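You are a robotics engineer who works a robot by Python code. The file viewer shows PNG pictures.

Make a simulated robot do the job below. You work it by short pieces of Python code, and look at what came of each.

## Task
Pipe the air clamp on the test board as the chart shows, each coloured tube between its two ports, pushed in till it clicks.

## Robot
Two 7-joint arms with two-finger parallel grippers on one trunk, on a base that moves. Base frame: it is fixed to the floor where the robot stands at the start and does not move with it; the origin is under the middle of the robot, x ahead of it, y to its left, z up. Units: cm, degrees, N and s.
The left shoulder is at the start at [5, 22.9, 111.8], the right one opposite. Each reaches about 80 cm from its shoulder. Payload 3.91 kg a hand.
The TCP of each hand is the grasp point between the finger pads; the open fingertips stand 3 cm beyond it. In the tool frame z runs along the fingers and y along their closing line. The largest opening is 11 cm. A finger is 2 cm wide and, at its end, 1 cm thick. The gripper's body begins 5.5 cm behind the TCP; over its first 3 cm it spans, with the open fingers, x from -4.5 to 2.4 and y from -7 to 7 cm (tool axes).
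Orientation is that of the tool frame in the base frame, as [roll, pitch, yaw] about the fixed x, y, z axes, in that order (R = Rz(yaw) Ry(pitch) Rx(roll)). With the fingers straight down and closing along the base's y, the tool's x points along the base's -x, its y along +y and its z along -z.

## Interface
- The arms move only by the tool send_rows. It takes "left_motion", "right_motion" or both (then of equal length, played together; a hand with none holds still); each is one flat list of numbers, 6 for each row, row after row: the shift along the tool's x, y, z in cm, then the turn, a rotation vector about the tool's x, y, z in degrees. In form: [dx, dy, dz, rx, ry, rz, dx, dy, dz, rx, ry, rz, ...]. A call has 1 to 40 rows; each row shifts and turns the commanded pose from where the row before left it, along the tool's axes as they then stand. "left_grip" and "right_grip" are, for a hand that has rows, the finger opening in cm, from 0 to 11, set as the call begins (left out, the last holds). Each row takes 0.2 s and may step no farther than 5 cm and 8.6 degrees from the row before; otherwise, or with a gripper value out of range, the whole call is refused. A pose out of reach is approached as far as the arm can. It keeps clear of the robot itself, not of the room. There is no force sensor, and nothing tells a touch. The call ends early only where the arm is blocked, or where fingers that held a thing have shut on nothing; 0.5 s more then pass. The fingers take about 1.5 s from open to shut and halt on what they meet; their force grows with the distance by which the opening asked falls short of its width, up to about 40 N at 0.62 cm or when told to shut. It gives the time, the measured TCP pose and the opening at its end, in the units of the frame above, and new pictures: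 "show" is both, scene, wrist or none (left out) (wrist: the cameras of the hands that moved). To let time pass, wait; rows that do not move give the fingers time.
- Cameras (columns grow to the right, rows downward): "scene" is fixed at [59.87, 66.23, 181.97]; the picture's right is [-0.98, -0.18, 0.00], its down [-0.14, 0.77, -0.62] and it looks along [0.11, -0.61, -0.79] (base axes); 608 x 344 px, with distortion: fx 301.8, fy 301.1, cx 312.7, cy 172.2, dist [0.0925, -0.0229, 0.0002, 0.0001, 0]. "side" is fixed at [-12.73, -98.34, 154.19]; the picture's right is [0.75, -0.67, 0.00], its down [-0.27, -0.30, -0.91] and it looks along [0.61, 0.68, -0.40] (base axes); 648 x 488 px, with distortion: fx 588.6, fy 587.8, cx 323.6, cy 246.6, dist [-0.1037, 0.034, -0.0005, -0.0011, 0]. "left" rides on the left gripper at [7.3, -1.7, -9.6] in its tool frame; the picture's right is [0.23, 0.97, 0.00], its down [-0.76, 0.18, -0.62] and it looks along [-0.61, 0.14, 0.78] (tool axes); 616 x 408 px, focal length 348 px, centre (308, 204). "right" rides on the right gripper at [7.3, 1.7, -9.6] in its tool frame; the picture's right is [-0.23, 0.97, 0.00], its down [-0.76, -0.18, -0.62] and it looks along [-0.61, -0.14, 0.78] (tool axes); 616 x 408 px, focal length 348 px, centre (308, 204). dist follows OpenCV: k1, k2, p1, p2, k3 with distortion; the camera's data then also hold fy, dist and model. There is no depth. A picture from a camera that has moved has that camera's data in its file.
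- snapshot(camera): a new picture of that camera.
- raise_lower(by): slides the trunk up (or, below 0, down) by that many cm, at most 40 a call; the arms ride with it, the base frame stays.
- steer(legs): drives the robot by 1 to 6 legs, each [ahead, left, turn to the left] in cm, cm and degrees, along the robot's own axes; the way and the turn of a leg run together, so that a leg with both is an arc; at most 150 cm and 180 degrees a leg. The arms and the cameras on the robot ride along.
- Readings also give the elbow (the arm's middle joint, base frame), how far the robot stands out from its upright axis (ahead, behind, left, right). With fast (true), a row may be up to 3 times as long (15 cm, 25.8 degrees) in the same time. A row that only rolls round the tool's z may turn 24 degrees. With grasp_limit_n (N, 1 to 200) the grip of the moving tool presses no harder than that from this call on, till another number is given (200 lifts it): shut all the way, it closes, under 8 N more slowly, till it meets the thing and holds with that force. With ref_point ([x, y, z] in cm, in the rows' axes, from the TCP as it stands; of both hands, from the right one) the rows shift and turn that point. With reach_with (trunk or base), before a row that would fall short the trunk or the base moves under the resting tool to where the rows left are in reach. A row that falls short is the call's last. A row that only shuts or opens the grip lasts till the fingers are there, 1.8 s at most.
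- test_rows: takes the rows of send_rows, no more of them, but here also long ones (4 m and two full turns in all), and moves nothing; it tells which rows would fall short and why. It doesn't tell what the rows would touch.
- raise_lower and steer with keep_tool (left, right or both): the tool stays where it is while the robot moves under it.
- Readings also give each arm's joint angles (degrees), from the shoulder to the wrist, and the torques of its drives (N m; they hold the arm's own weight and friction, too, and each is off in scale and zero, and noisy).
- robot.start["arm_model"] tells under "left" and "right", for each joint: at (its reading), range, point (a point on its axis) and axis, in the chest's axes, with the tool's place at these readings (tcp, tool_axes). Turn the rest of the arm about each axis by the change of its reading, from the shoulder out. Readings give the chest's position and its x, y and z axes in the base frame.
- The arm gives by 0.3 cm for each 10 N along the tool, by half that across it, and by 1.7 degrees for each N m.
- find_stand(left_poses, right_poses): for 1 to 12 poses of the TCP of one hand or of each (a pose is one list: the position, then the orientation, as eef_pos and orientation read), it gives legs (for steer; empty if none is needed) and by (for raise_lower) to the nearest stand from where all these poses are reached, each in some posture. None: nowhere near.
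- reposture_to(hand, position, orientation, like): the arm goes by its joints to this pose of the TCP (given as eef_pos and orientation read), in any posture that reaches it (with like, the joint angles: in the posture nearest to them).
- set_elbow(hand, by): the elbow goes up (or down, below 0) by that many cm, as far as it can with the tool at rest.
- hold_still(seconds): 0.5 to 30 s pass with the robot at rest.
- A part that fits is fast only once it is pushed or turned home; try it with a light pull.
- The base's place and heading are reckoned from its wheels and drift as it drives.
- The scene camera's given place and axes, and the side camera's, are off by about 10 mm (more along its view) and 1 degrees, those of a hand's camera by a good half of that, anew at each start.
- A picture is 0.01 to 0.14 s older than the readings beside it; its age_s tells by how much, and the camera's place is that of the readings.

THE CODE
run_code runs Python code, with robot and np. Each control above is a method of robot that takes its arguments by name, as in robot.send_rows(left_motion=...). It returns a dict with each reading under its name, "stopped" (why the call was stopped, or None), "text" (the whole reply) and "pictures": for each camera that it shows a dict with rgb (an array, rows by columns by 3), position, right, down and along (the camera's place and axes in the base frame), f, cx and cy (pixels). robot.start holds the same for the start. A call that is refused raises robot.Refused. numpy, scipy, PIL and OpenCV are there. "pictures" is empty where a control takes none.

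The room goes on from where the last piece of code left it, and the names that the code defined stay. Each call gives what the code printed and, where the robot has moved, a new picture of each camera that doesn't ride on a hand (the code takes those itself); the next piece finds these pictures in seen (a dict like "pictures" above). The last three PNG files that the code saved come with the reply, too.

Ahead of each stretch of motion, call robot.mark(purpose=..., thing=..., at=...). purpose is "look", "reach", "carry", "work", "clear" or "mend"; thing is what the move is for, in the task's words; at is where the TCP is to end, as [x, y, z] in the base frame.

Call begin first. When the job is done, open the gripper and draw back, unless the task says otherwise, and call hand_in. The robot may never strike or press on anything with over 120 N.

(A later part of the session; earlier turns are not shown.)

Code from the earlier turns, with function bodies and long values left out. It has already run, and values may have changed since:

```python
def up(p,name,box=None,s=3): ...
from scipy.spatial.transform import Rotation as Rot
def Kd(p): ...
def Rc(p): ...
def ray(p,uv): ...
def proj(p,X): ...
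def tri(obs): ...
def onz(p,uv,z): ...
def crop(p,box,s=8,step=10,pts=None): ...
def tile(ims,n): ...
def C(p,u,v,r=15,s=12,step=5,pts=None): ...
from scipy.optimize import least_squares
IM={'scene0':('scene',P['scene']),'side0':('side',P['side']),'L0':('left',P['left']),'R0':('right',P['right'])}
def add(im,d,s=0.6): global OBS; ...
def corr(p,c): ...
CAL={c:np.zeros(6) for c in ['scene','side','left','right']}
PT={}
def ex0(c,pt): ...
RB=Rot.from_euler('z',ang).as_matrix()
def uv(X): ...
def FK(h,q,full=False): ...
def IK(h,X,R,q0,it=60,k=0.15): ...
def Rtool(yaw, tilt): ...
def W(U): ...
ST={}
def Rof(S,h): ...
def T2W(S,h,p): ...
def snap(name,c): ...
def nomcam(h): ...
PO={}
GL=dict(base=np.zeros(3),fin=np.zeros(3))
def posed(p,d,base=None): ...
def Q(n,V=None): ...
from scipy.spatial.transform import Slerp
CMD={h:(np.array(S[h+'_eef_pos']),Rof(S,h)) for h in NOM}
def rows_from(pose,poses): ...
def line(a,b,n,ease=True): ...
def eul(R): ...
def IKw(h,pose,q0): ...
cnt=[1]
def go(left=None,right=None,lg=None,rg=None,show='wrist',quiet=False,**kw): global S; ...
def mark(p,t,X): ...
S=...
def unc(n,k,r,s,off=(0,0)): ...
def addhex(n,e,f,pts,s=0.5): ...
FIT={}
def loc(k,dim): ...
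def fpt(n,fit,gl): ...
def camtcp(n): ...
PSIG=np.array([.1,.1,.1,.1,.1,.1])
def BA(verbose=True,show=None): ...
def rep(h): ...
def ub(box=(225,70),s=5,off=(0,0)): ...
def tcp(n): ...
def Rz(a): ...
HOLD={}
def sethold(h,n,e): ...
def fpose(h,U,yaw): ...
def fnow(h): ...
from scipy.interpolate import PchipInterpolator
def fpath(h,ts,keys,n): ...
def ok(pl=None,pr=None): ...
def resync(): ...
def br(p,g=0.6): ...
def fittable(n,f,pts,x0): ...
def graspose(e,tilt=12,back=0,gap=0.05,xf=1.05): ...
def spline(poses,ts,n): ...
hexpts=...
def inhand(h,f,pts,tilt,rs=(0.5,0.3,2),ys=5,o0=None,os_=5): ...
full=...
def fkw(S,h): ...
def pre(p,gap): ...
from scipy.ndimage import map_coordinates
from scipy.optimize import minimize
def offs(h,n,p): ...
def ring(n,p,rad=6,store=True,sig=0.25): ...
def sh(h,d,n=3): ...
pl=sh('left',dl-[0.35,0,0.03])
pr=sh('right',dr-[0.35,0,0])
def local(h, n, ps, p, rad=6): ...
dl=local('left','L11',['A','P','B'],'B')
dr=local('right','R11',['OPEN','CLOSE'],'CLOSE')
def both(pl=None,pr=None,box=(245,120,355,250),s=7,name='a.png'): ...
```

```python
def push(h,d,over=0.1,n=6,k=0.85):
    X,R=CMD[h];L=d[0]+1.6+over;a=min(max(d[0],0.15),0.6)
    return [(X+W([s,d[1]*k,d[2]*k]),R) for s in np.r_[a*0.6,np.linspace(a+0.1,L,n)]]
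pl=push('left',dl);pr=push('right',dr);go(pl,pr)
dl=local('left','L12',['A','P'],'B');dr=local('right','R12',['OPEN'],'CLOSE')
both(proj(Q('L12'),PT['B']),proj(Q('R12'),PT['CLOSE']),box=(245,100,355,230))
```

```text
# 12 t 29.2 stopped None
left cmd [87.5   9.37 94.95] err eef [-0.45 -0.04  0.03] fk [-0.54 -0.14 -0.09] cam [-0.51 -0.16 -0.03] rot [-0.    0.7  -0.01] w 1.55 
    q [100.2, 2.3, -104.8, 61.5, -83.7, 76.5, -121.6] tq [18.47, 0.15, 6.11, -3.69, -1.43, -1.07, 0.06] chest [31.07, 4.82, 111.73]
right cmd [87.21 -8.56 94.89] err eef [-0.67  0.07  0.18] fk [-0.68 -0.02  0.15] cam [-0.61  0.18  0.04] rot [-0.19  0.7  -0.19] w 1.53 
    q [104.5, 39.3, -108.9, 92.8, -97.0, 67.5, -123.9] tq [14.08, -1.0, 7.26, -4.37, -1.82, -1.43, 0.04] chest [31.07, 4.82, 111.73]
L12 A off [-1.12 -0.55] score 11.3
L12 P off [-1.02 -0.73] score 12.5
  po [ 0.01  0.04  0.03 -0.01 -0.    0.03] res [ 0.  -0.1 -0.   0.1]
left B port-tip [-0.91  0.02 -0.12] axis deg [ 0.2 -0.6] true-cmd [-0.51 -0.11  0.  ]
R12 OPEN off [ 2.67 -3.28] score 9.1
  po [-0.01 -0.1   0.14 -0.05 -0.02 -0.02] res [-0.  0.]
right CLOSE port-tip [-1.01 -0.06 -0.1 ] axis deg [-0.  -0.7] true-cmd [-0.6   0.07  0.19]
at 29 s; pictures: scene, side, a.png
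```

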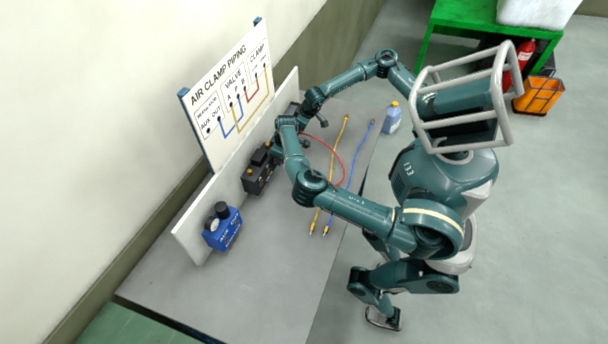

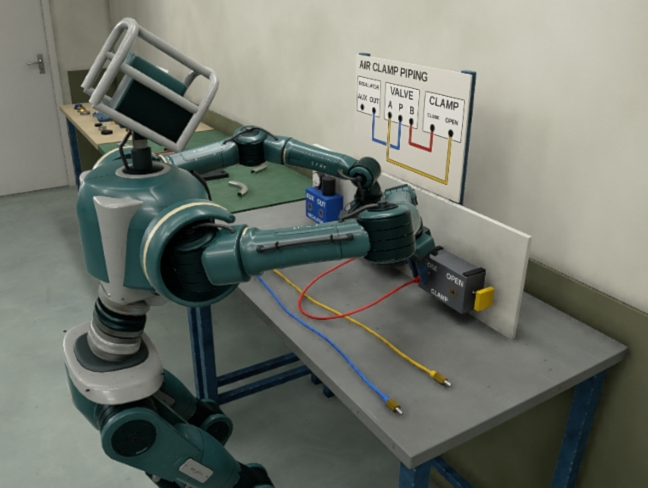

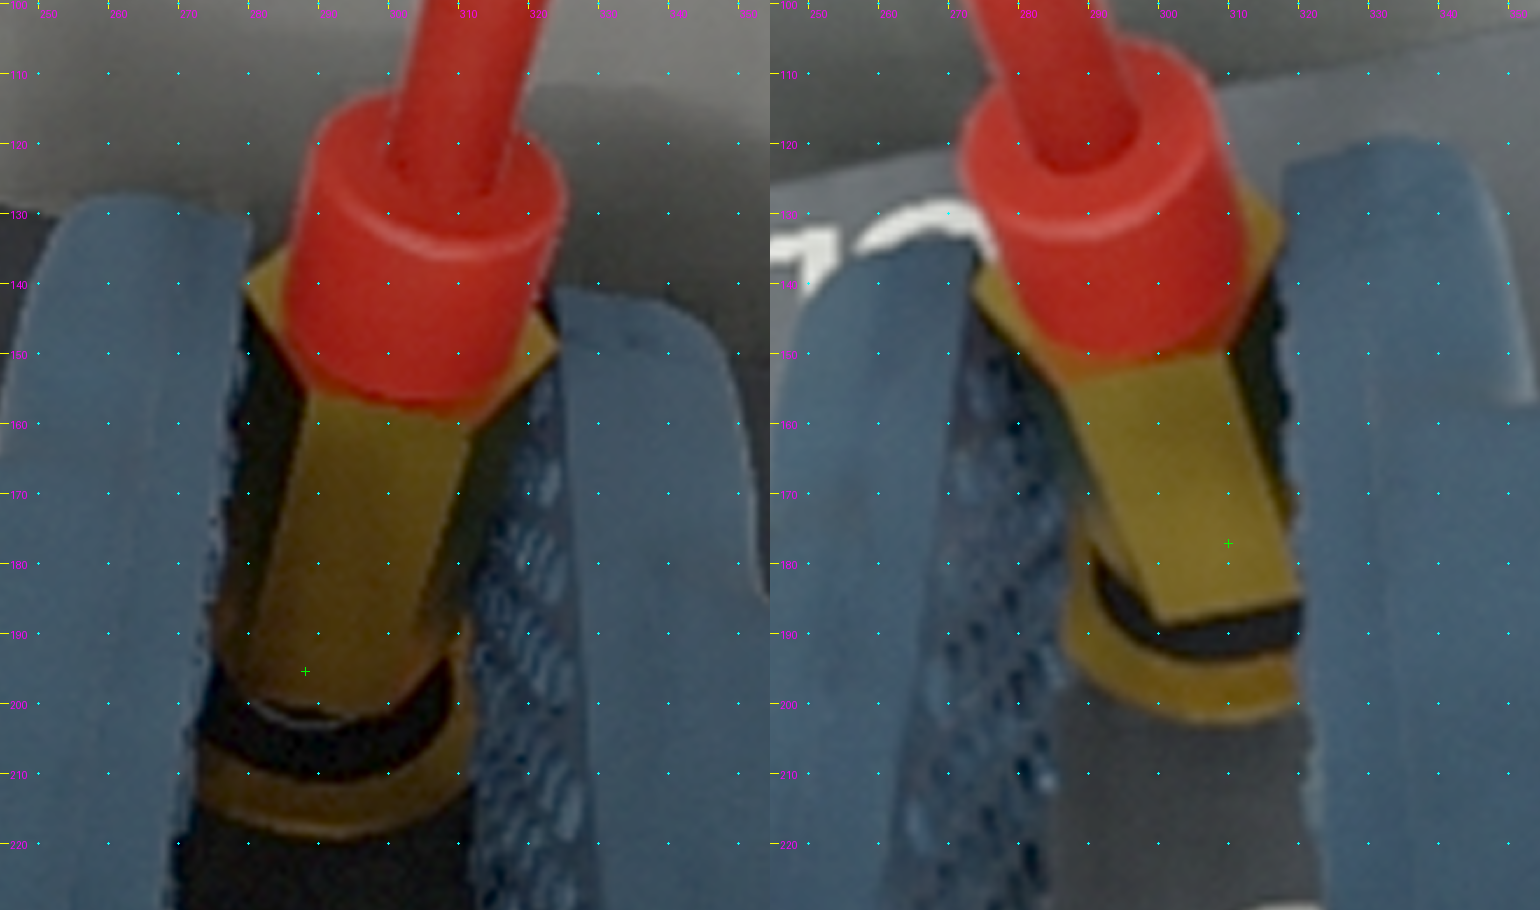

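```python
def force(h,S0):
    x,r,p,a=FK(h,S[h+'_joint angles'],True);x=x+r@HOLD[h][0]
    J=np.cross(a,x-p)/100;dt=np.array(S[h+'_joint torques'])-S0[h+'_joint torques'];w=1/np.array([.7,.7,.5,.5,.1,.1,.1])
    F=np.linalg.lstsq(J*w[:,None],dt*w,rcond=None)[0];print(h,'force',F.round(1));return F
S0=ST['L11'];force('left',S0);force('right',S0)
go(sh('left',[0.8,0,-0.05],4),sh('right',[0.8,-0.03,-0.05],4))
force('left',S0);force('right',S0)
dl=local('left','L13',['A','P'],'B');dr=local('right','R13',['OPEN'],'CLOSE')
both(proj(Q('L13'),PT['B']),proj(Q('R13'),PT['CLOSE']),box=(245,100,355,230))
```

```text
left force [ 8.4 -0.8 -1.9]
right force [10.5  0.1 -1. ]
# 13 t 30.2 stopped None
left cmd [88.3   9.37 94.9 ] err eef [-0.81 -0.02  0.03] fk [-0.77 -0.06  0.07] cam [-0.72 -0.06  0.15] rot [0.1  1.   0.01] w 1.55 
    q [99.7, 1.2, -104.6, 58.5, -83.2, 77.0, -123.6] tq [20.72, 0.84, 6.65, -4.9, -2.12, -2.09, -0.03] chest [31.02, 4.97, 111.78]
right cmd [88.01 -8.59 94.84] err eef [-0.92  0.21  0.29] fk [-0.98  0.22  0.3 ] cam [-0.95  0.12  0.18] rot [-0.19  1.1   0.01] w 1.53 
    q [104.1, 38.4, -108.6, 90.9, -96.3, 67.7, -125.1] tq [15.26, -1.03, 8.32, -5.85, -2.48, -2.34, 0.04] chest [31.02, 4.97, 111.78]
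left force [13.6 -2.6  0. ]
right force [16.   1.3 -0.6]
L13 A off [1.45 1.76] score 11.7
L13 P off [1.22 1.59] score 13.0
  po [-0.01 -0.04 -0.07 -0.04  0.02  0.01] res [-0.  -0.1 -0.   0. ]
left B port-tip [-1.48  0.01 -0.12] axis deg [ 0.1 -1.1] true-cmd [-0.73 -0.11  0.08]
R13 OPEN off [ 0.23 -2.25] score 9.3
  po [ 0.03 -0.03  0.08 -0.02 -0.02  0.  ] res [-0.  0.]
right CLOSE port-tip [-1.48 -0.06 -0.1 ] axis deg [ 0. -1.] true-cmd [-0.91  0.1   0.26]
at 30 s; pictures: scene, side, a.png
```

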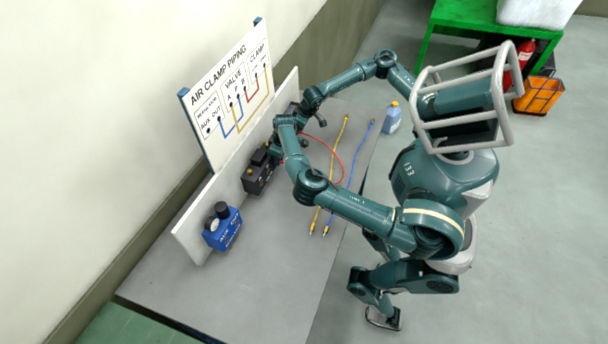

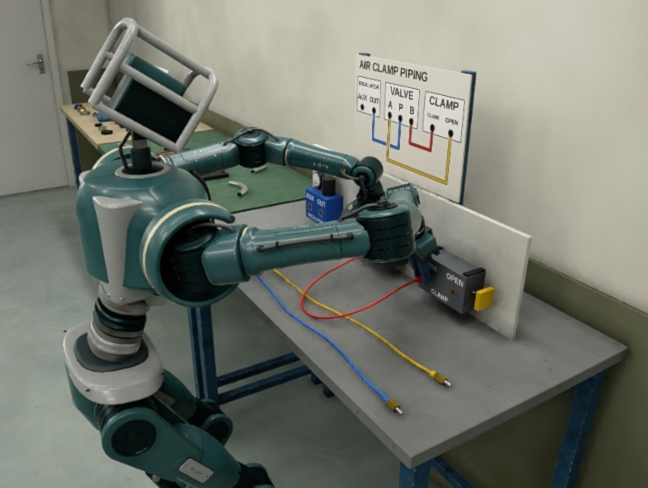

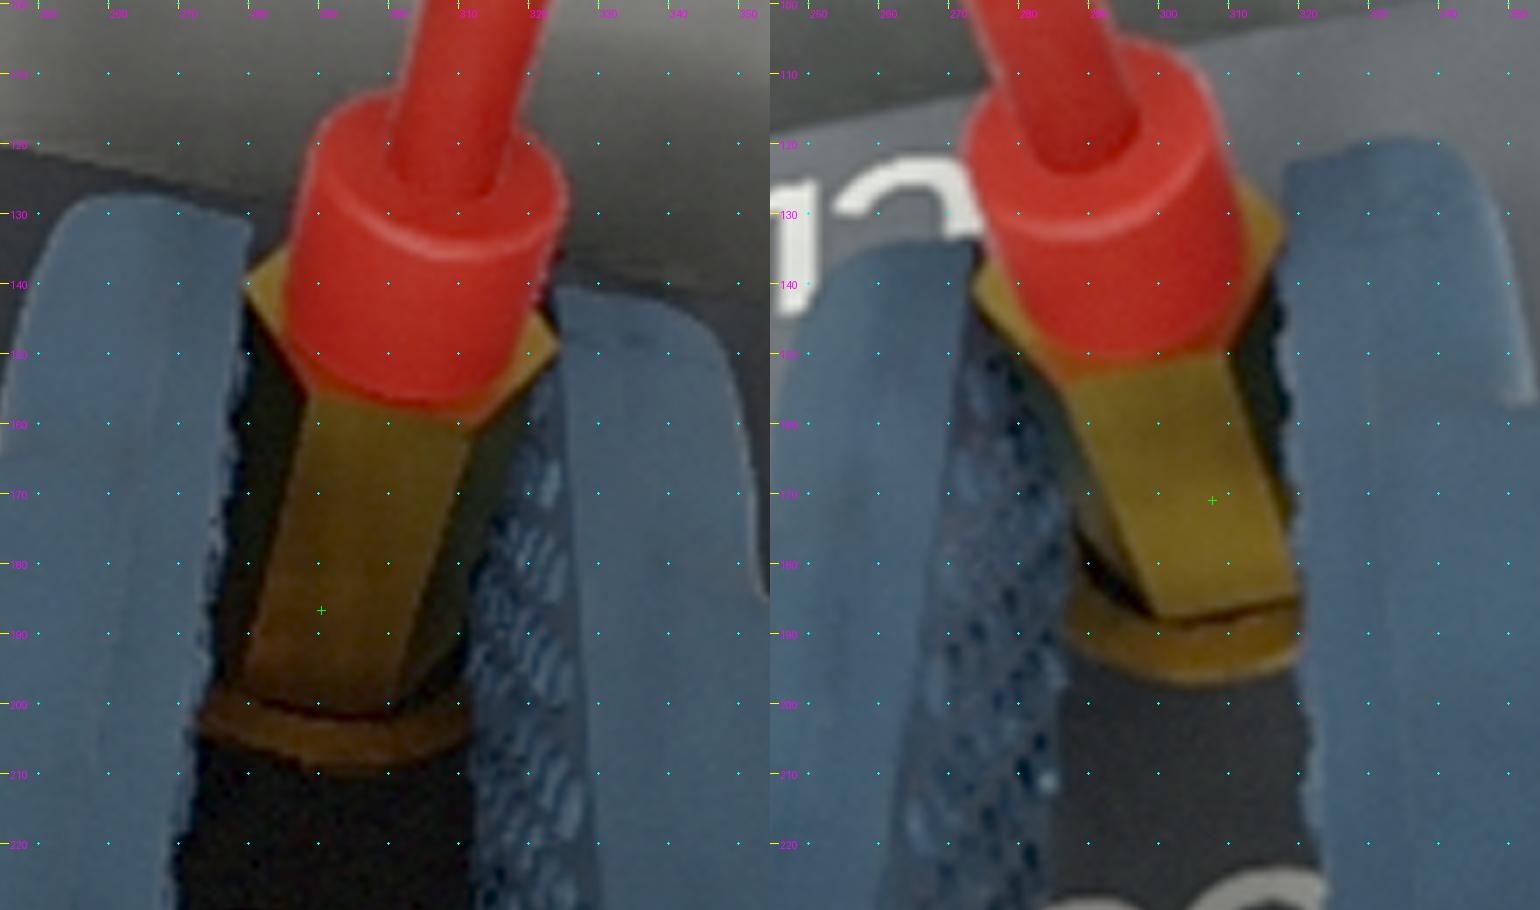

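```python
go(sh('left',[0.4,0,-0.03],2),sh('right',[0.35,-0.03,-0.03],2))
force('left',S0);force('right',S0)
dl=local('left','L14',['A','P'],'B');dr=local('right','R14',['OPEN'],'CLOSE')
both(proj(Q('L14'),PT['B']),proj(Q('R14'),PT['CLOSE']),box=(245,100,355,230))
```

```text
# 14 t 30.7 stopped None
left cmd [88.7   9.37 94.87] err eef [-1.2  -0.03  0.08] fk [-1.12  0.02  0.05] cam [-1.17 -0.17  0.2 ] rot [0.29 1.3  0.05] w 1.55 
    q [99.4, 0.7, -104.6, 57.4, -83.0, 77.4, -124.3] tq [22.4, 2.05, 7.01, -6.25, -3.02, -3.27, -0.04] chest [30.96, 5.08, 111.79]
right cmd [88.36 -8.62 94.81] err eef [-1.24  0.23  0.32] fk [-1.24  0.27  0.28] cam [-1.28  0.13  0.23] rot [-0.28  1.5  -0.02] w 1.53 
    q [103.8, 38.1, -108.5, 90.0, -95.7, 67.9, -125.8] tq [16.24, -0.71, 8.88, -8.02, -3.74, -3.32, 0.05] chest [30.96, 5.08, 111.79]
left force [20.3 -4.6  0.5]
right force [24.5  1.1 -1.8]
L14 A off [0.87 0.89] score 11.1
L14 P off [-0.01  0.59] score 12.7
  po [ 0.06  0.04 -0.08 -0.04  0.01  0.  ] res [-0.1 -0.1  0.1  0.1]
left B port-tip [-1.47  0.02 -0.12] axis deg [ 0.1 -1.3] true-cmd [-1.12 -0.13  0.12]
R14 OPEN off [-0.07 -1.69] score 9.5
  po [ 0.03 -0.02  0.06 -0.02 -0.02  0.  ] res [0. 0.]
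right CLOSE port-tip [-1.48 -0.05 -0.06] axis deg [ 0.  -1.5] true-cmd [-1.24  0.12  0.29]
at 31 s; pictures: scene, side, a.png
```

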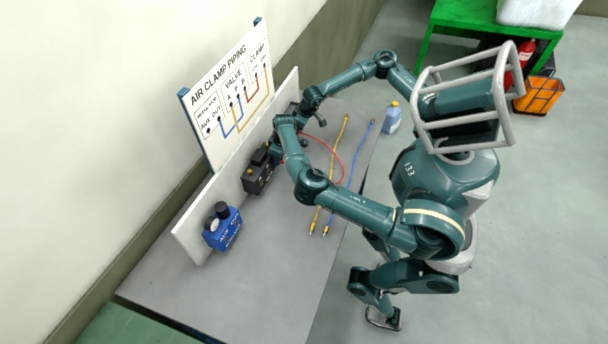

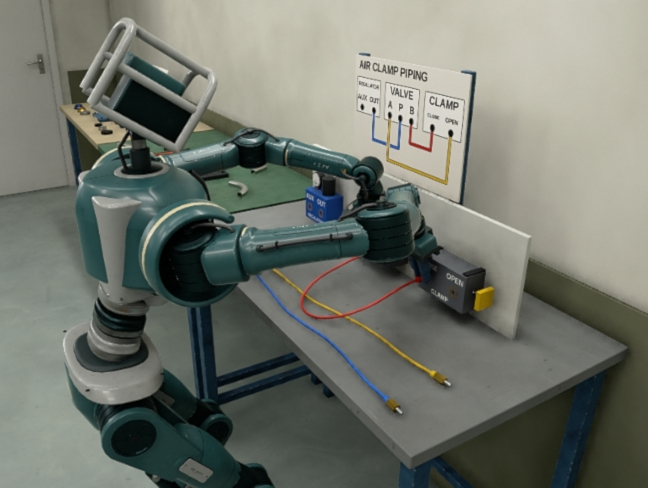

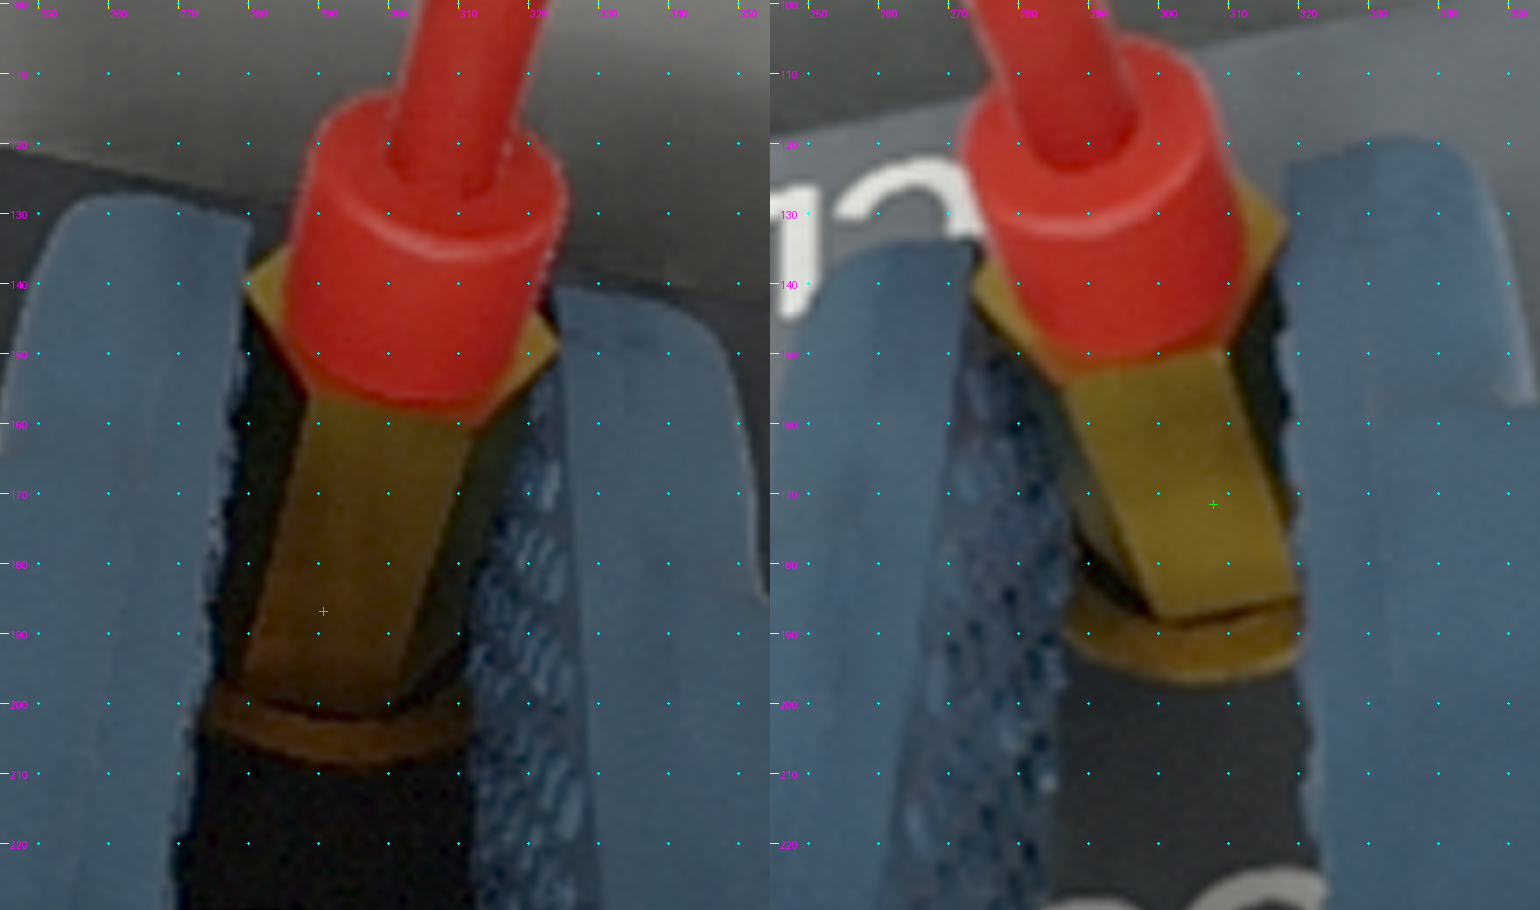

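```python
pl=sh('left',[-1.75,0,0.08],4);pr=sh('right',[-1.8,0.05,0.1],4)
mark('work','red tube, light pull to check',pl[-1][0]);go(pl,pr)
force('left',S0);force('right',S0)
dl=local('left','L15',['A','P'],'B');dr=local('right','R15',['OPEN'],'CLOSE')
both(proj(Q('L15'),PT['B']),proj(Q('R15'),PT['CLOSE']),box=(245,100,355,230))
```

```text
# 15 t 31.8 stopped None
left cmd [86.95  9.37 94.95] err eef [ 0.35  0.07 -0.08] fk [ 0.55 -0.12 -0.02] cam [ 0.52 -0.12 -0.02] rot [-0.1  -0.4   0.16] w 1.55 
    q [100.6, 2.7, -104.9, 62.7, -84.7, 75.7, -120.6] tq [17.16, -2.84, 6.84, 1.51, 1.33, 0.98, 0.15] chest [31.58, 4.75, 111.84]
right cmd [86.56 -8.57 94.91] err eef [0.46 0.05 0.18] fk [0.5 0.  0.2] cam [ 0.49  0.07 -0.01] rot [-0.09 -0.2  -0.25] w 1.53 
    q [104.5, 39.8, -108.6, 93.6, -98.3, 67.1, -123.0] tq [12.57, -0.4, 6.18, 1.63, 0.87, 0.55, 0.11] chest [31.58, 4.75, 111.84]
left force [-8.8  0.6  1.2]
right force [-8.6  0.1  2.8]
L15 A off [0.5  0.05] score 11.4
L15 P off [ 0.17 -0.07] score 12.3
  po [ 0.03  0.01 -0.02 -0.01  0.   -0.  ] res [-0. -0.  0.  0.]
left B port-tip [-1.47  0.01 -0.14] axis deg [0.3 0.4] true-cmd [ 0.55 -0.11 -0.04]
R15 OPEN off [ 0.71 -1.95] score 9.4
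  po [ 0.01 -0.04  0.07 -0.02 -0.02 -0.  ] res [-0.  0.]
right CLOSE port-tip [-1.51 -0.02 -0.06] axis deg [0.  0.3] true-cmd [0.52 0.03 0.07]
at 32 s; pictures: scene, side, a.png
```

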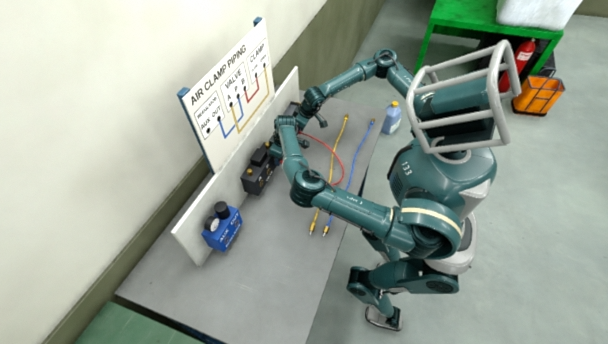

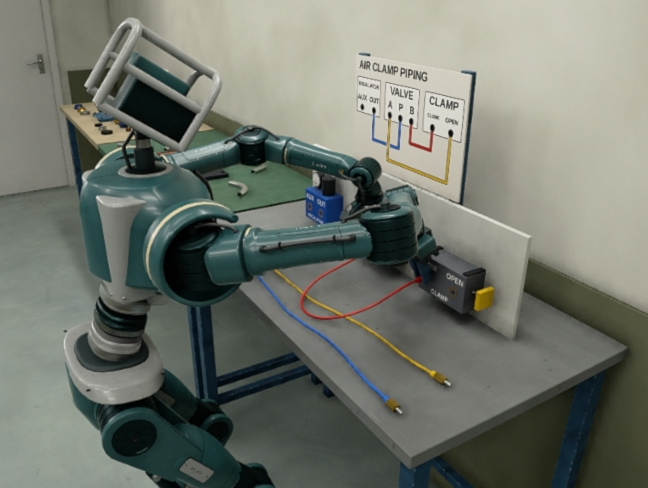

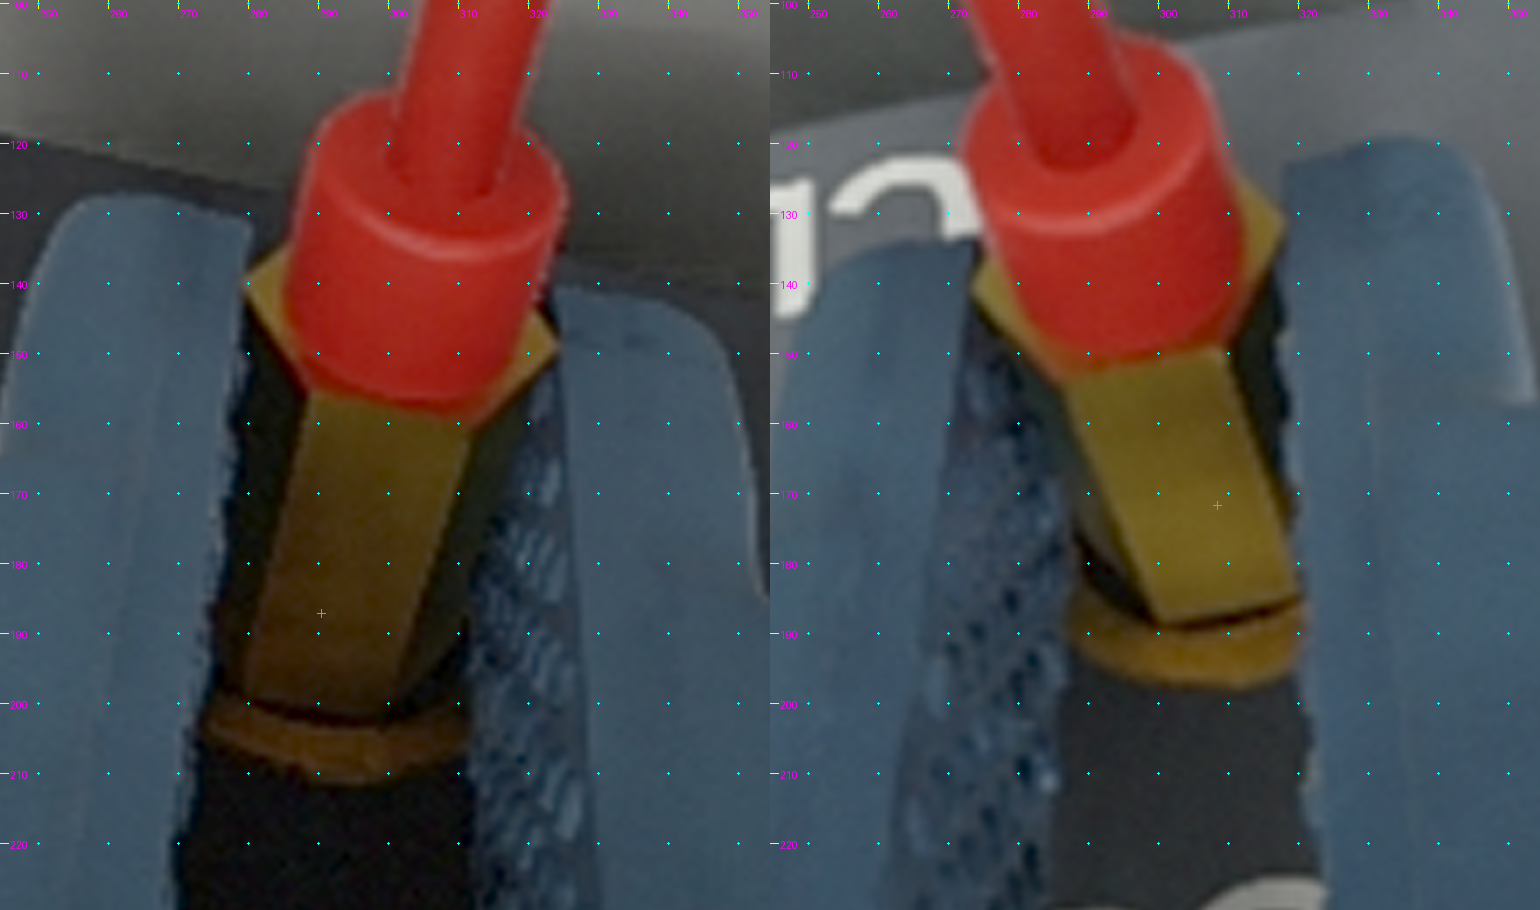

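```python
NOW=dict(FIT);ZF=85.74
def away(h,tg,n=14,up=[-2.5,0,4.5],mid=None):
    X,R=CMD[h];p1=(X+W(up),R)
    m=line(p1,tg,10,False)[6];m=(np.r_[m[0][:2],max(m[0][2],97.5)] if mid is None else W(mid),m[1])
    return spline([CMD[h],p1,m,tg],[0,0.2,0.68,1],n)
a=graspose('yL',12,3.5);b=graspose('yR',12,3.5)
pl=away('left',a,18);pr=away('right',b,18)
for p,h in((pl,'left'),(pr,'right')):
    r=np.array(rows_from(CMD[h],p)).reshape(-1,6);print(np.linalg.norm(r[:,:3],axis=1).max(),np.linalg.norm(r[:,3:],axis=1).max())
def mx(h,p):
    r=np.array(rows_from(CMD[h],p)).reshape(-1,6);return max(np.linalg.norm(r[:,:3],axis=1).max()/5,np.linalg.norm(r[:,3:],axis=1).max()/8.6)
def away(h,tg,n,up=[-2.5,0,4.5],zm=97.5):
    X,R=CMD[h];p1=X+W(up);m=p1+(tg[0]-p1)*0.68;m[2]=max(m[2],zm)
    f=PchipInterpolator([0,0.2,0.68,1],[X,p1,m,tg[0]]);sl=Slerp([0,1],Rot.from_matrix([R,tg[1]]))
    g=PchipInterpolator([0,0.08,0.25,0.85,1],[0,0,0.15,0.89,1])
    return [(f(i/n),sl(float(np.clip(g(i/n),0,1))).as_matrix()) for i in range(1,n+1)]
n=14
while max(mx('left',away('left',a,n)),mx('right',away('right',b,n)))>0.98:n+=1
pl=away('left',a,n);pr=away('right',b,n);print(n)
if ok(pl,pr):
    mark('clear','red tube',CMD['left'][0]);go([CMD['left']],[CMD['right']],3.4,3.4,show=None)
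    mark('reach','yellow tube, both fittings',a[0]);go(pl,pr)
    k=str(cnt[0]);both(hexpts('L'+k,'yL'),hexpts('R'+k,'yR'),box=(245,65,355,185))
```

```text
3.2963533211904466 13.588032498963935
3.352581886397244 11.94252143602059
16
every row is in reach
# 16 t 32.7 stopped None
left cmd [86.95  9.37 94.95] err eef [-0.02 -0.12 -0.07] fk [-0.04 -0.2   0.09] cam  rot [-0.2  -0.    0.14] w 3.44 
    q [100.6, 3.0, -104.7, 63.4, -84.4, 75.9, -120.2] tq [17.43, -1.35, 6.43, -1.23, -0.12, 0.1, 0.04] chest [31.31, 4.79, 111.84]
right cmd [86.56 -8.57 94.91] err eef [0.04 0.09 0.28] fk [-0.04  0.06  0.18] cam  rot [-0.19 -0.   -0.09] w 3.43 
    q [104.5, 39.8, -108.7, 94.0, -98.1, 67.4, -122.8] tq [12.58, -1.24, 6.4, -0.91, -0.22, -0.12, 0.04] chest [31.31, 4.79, 111.84]
# 17 t 36.3 stopped None
left cmd [66.56 27.06 91.63] err eef [-0.28 -0.05 -0.19] fk [-0.18 -0.03 -0.21] cam [-0.24 -0.04 -0.14] rot [-0.17 -0.22 -0.26] w 3.44 
    q [113.0, 34.9, -119.5, 120.5, -82.1, 79.0, -3.9] tq [13.1, -2.09, 6.24, -1.12, -0.09, 0.35, 0.13] chest [31.34, 4.89, 111.89]
right cmd [ 72.7  -31.06  91.63] err eef [-0.06  0.19  0.06] fk [-0.06  0.22  0.06] cam [0.04 0.13 0.03] rot [-0.01  0.1   0.22] w 3.43 
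    q [110.0, 72.0, -116.9, 105.7, -96.9, 86.5, -61.7] tq [8.45, -3.22, 6.27, 0.07, -0.15, 0.17, 0.07] chest [31.34, 4.89, 111.89]
at 36 s; pictures: scene, side, a.png
```

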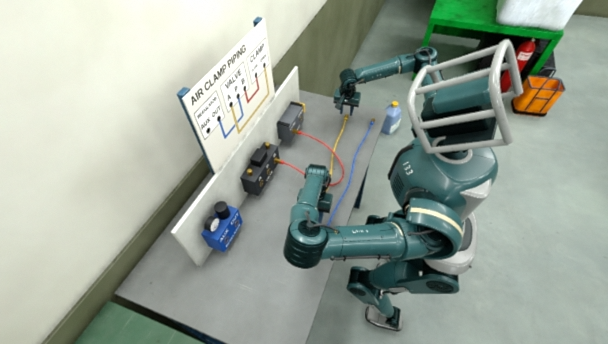

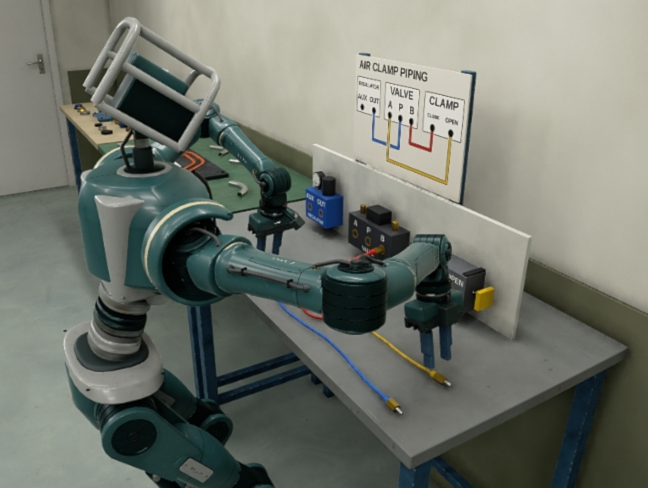

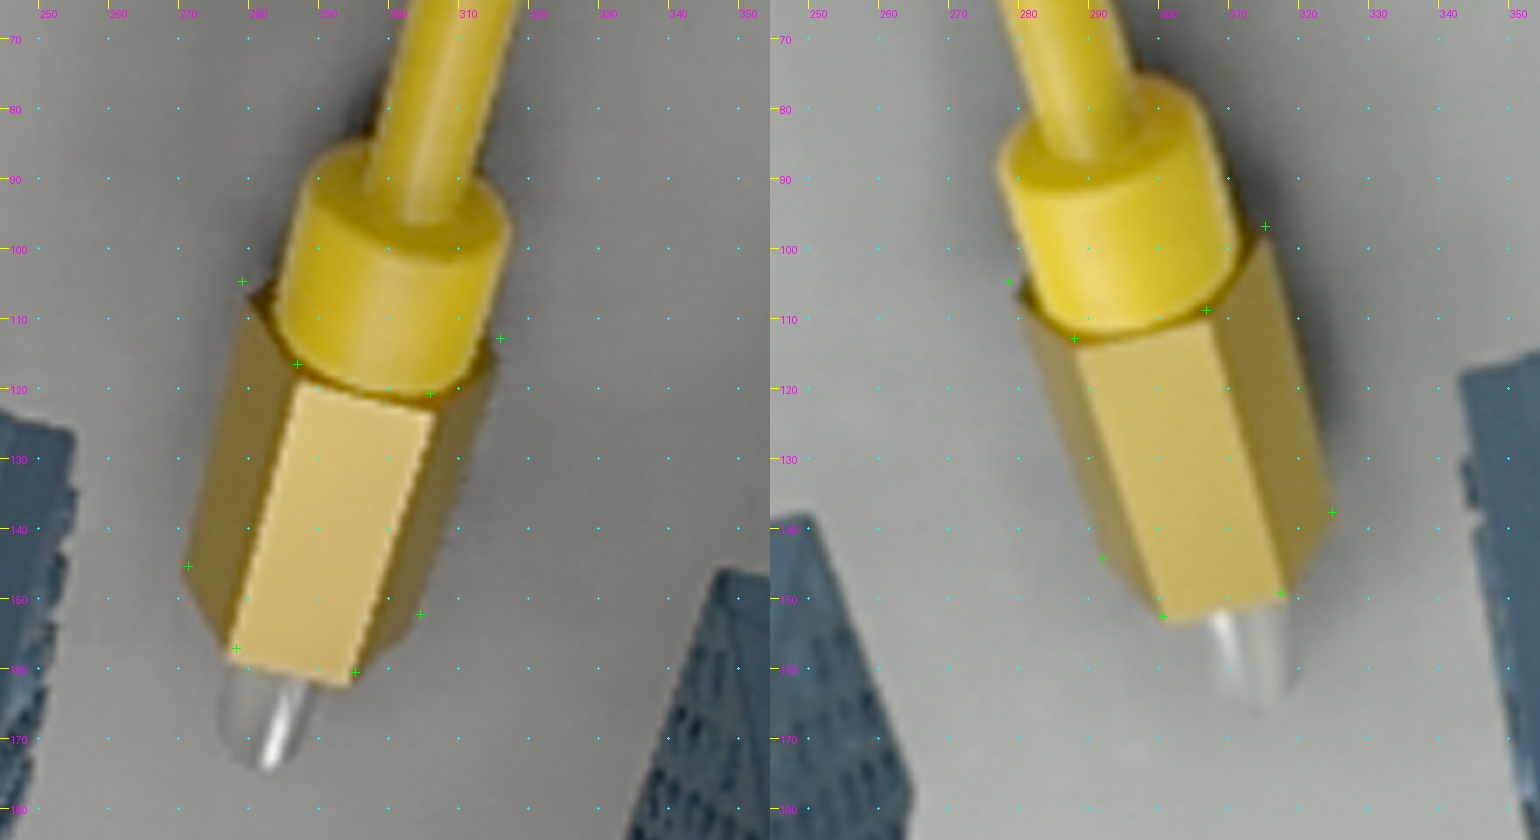

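```python
DIM=np.array([2.40,0.832,3.98,0.36])
NOW['yL']=fittable('L17',ub((245,65),7),[(300,380),(436,412),(226,661),(351,688),(248,299),(498,358),(180,576),(415,628)],NOW['yL'])
NOW['yR']=fittable('R17',ub((245,65),7,(770,0)),[(1076,350),(1210,320),(1165,625),(1286,599),(1014,295),(1266,234),(1101,565),(1335,520)],NOW['yR'])
def err(h):
    n=h[0].upper()+str(cnt[0]);return (camtcp(n)[0]+fkw(S,h)[0]+np.array(S[h+'_eef_pos']))/3-CMD[h][0]
ZF=85.72
a=graspose('yL',12,xf=1.1);b=graspose('yR',12,xf=1.1)
a=(a[0]-err('left')*[.7,.7,.3],a[1]);b=(b[0]-err('right')*[.7,.7,.7],b[1])
mark('reach','yellow tube, both fittings',a[0]);go(line(CMD['left'],a,5),line(CMD['right'],b,5),3,3)
k=str(cnt[0]);both(hexpts('L'+k,'yL'),hexpts('R'+k,'yR'),box=(245,100,355,230))
```

```text
L17 [66.48 27.43 85.82] 95.8 rms 0.34
R17 [ 72.74 -31.41  85.79] -84.9 rms 0.29
# 18 t 37.8 stopped None
left cmd [66.6  27.93 88.24] err eef [ 0.08 -0.11 -0.08] fk [-0.04 -0.09 -0.16] cam [-0.12 -0.12  0.11] rot [-0.12  0.18  0.29] w 3.02 
    q [109.0, 35.2, -122.1, 119.7, -87.0, 76.3, -4.8] tq [12.91, -2.41, 5.95, 0.28, -0.07, 0.18, 0.08] chest [31.33, 4.89, 111.9]
right cmd [ 72.8  -32.    88.15] err eef [-0.09  0.09  0.14] fk [-0.05  0.05  0.12] cam [-0.13  0.01 -0.02] rot [-0.01  0.1   0.12] w 3.04 
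    q [105.7, 72.1, -118.2, 103.7, -99.4, 81.5, -62.6] tq [8.29, -2.2, 5.91, 0.15, -0.21, 0.0, 0.04] chest [31.33, 4.89, 111.9]
at 38 s; pictures: scene, side, a.png
```

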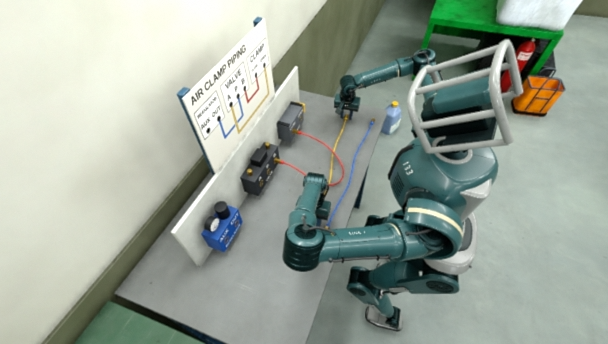

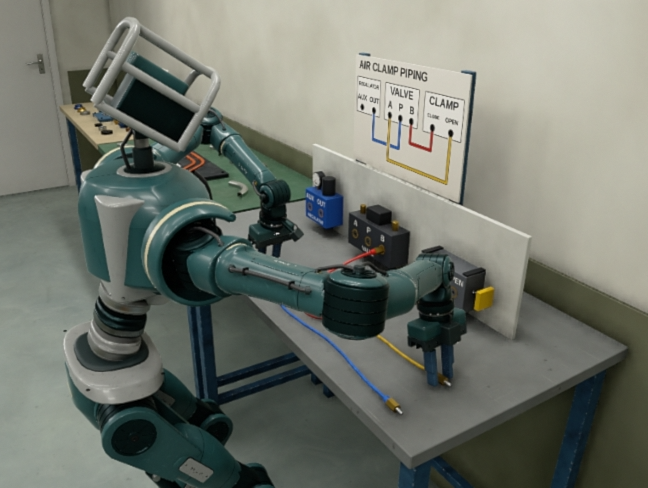

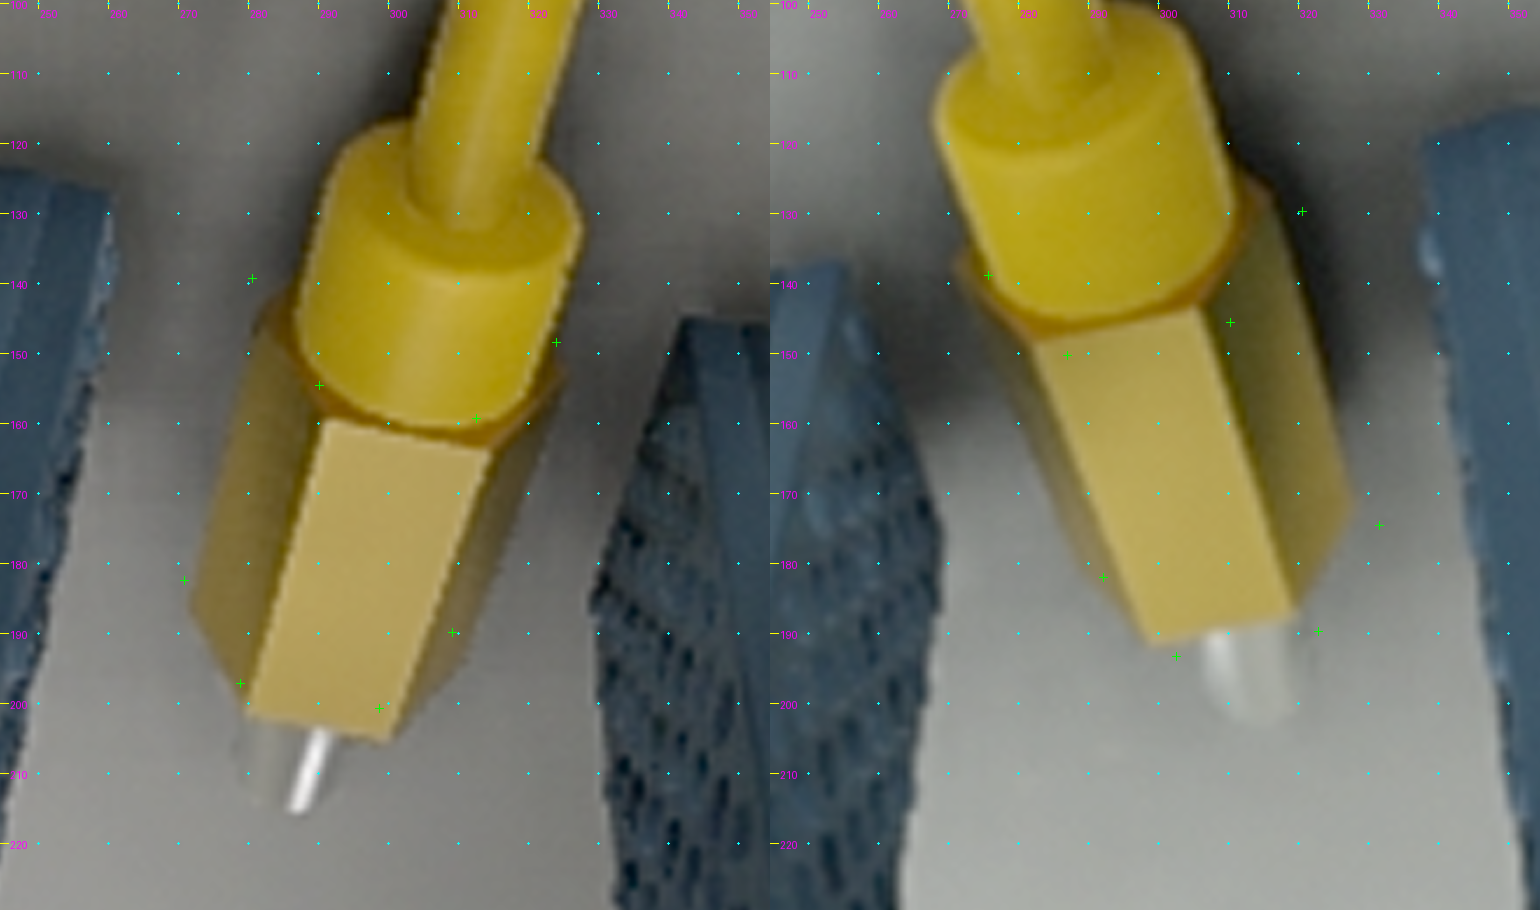

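```python
ol,_=inhand('left',ub((245,100),7),[(325,417),(493,451),(246,714),(392,742),(258,327),(569,376),(188,603),(466,658)],12)
or_,_=inhand('right',ub((245,100),7,(770,0)),[(1031,345),(1200,306),(1151,646),(1296,618),(955,265),(1273,191),(1075,572),(1356,510)],12)
if ol[2]<2.33 and or_[2]<2.33:
    go([CMD['left']],[CMD['right']],0,0);both(box=(245,100,355,230))
```

```text
left in hand [ 0.84  0.09  2.28 -0.66  0.49 -0.34] sd [0.03 0.01 0.04 0.28 0.21 0.16] rms 0.73
right in hand [ 1.26  0.    2.11 -0.78  0.37  0.27] sd [0.02 0.01 0.04 0.28 0.21 0.15] rms 0.27
# 19 t 38.5 stopped None
left cmd [66.6  27.93 88.24] err eef [ 0.13 -0.12 -0.09] fk [ 0.   -0.08 -0.18] cam [-0.07 -0.13  0.11] rot [-0.2  -0.02  0.35] w 1.52 
    q [109.0, 35.2, -122.1, 119.7, -87.1, 76.3, -4.7] tq [12.54, -2.5, 5.56, 0.76, 0.26, 0.18, 0.09] chest [31.34, 4.89, 111.89]
right cmd [ 72.8  -32.    88.15] err eef [-0.1   0.08  0.13] fk [-0.09  0.02  0.03] cam [-0.14  0.   -0.04] rot [-0.01  0.1   0.12] w 1.56 
    q [105.6, 72.2, -118.2, 103.7, -99.4, 81.4, -62.6] tq [8.57, -2.1, 6.02, 0.14, -0.08, 0.15, 0.08] chest [31.34, 4.89, 111.89]
at 39 s; pictures: scene, side, a.png
```

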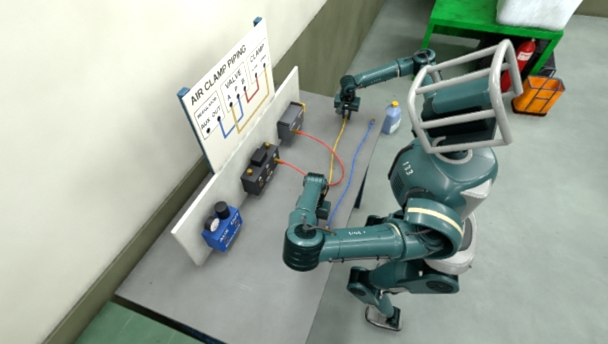

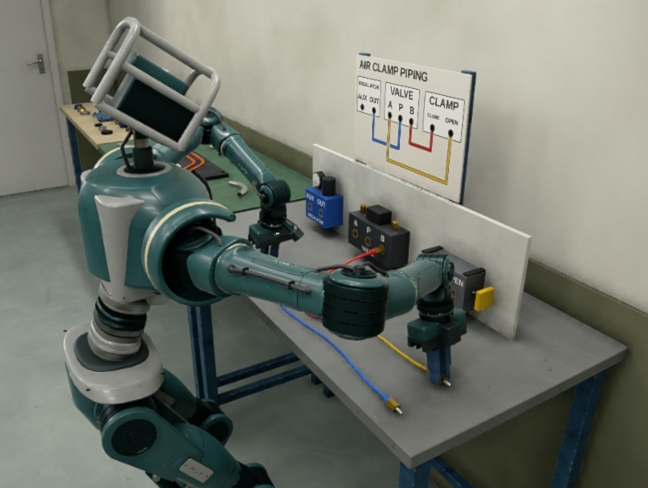

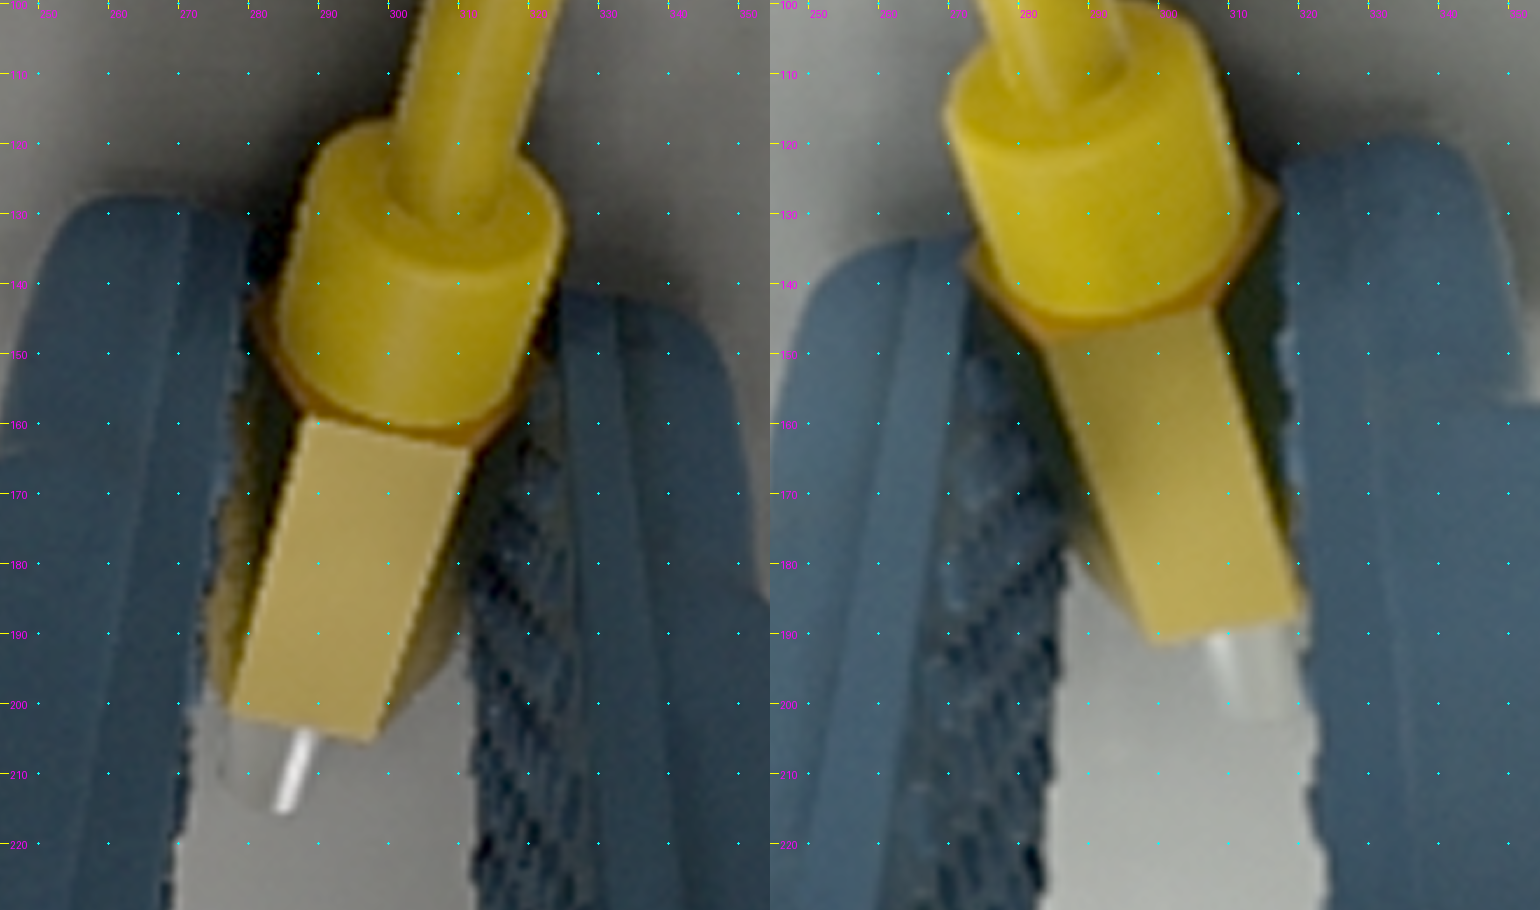

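```python
HOLD['left']=(np.array([0.84,0,2.28]),Rtool(0,12).T);HOLD['right']=(np.array([1.24,0,2.15]),Rtool(0,12).T)
def fpath(h,ts,keys,n):
    f=PchipInterpolator([0]+ts,np.array([fnow(h)]+keys));out=[]
    for i in range(1,n+1):
        t=i/n;t=0.6*t+0.4*(3*t*t-2*t**3);k=f(t);out.append(fpose(h,k[:3],k[3]))
    return out
el=np.array(pre('A',0.9))+[-0.15,0.1,0.2,0];er=np.array(pre('OPEN',0.9))+[-0.05,-0.02,-0.02,0]
pl=fpath('left',[0.22,0.65,1],[[68,27,89,85],[78.5,23.5,92.3,33],el],20)
pr=fpath('right',[0.22,0.65,1],[[73.3,-30,89,-77],[80.5,-22,92.3,-31],er],20)
print(mx('left',pl),mx('right',pr))
if ok(pl,pr):
    mark('carry','yellow tube',pl[-1][0]);go(pl,pr)
    k=str(cnt[0]);full()
    both(proj(Q('L'+k),PT['A']),proj(Q('R'+k),PT['OPEN']))
```

```text
0.973182936399485 0.8752920941794267
every row is in reach
# 20 t 43.2 stopped None
left cmd [84.77 21.44 95.  ] err eef [-0.   -0.16 -0.1 ] fk [ 0.02 -0.14 -0.21] cam [-0.04 -0.23  0.02] rot [-0.2   0.3  -0.16] w 1.52 
    q [105.4, 24.2, -109.7, 84.8, -84.8, 72.0, -121.2] tq [16.8, -1.6, 7.67, -0.95, -0.14, -0.01, 0.01] chest [31.39, 4.9, 111.79]
right cmd [ 85.42 -17.01  94.73] err eef [-0.09  0.01  0.15] fk [0.05 0.12 0.05] cam [0.07 0.01 0.08] rot [-0.2   0.1  -0.16] w 1.56 
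    q [105.2, 47.7, -109.5, 87.9, -87.2, 73.2, -140.2] tq [12.94, -0.76, 6.38, -0.42, -0.13, -0.11, 0.11] chest [31.39, 4.9, 111.79]
at 43 s; pictures: scene, side, c.png, a.png
```

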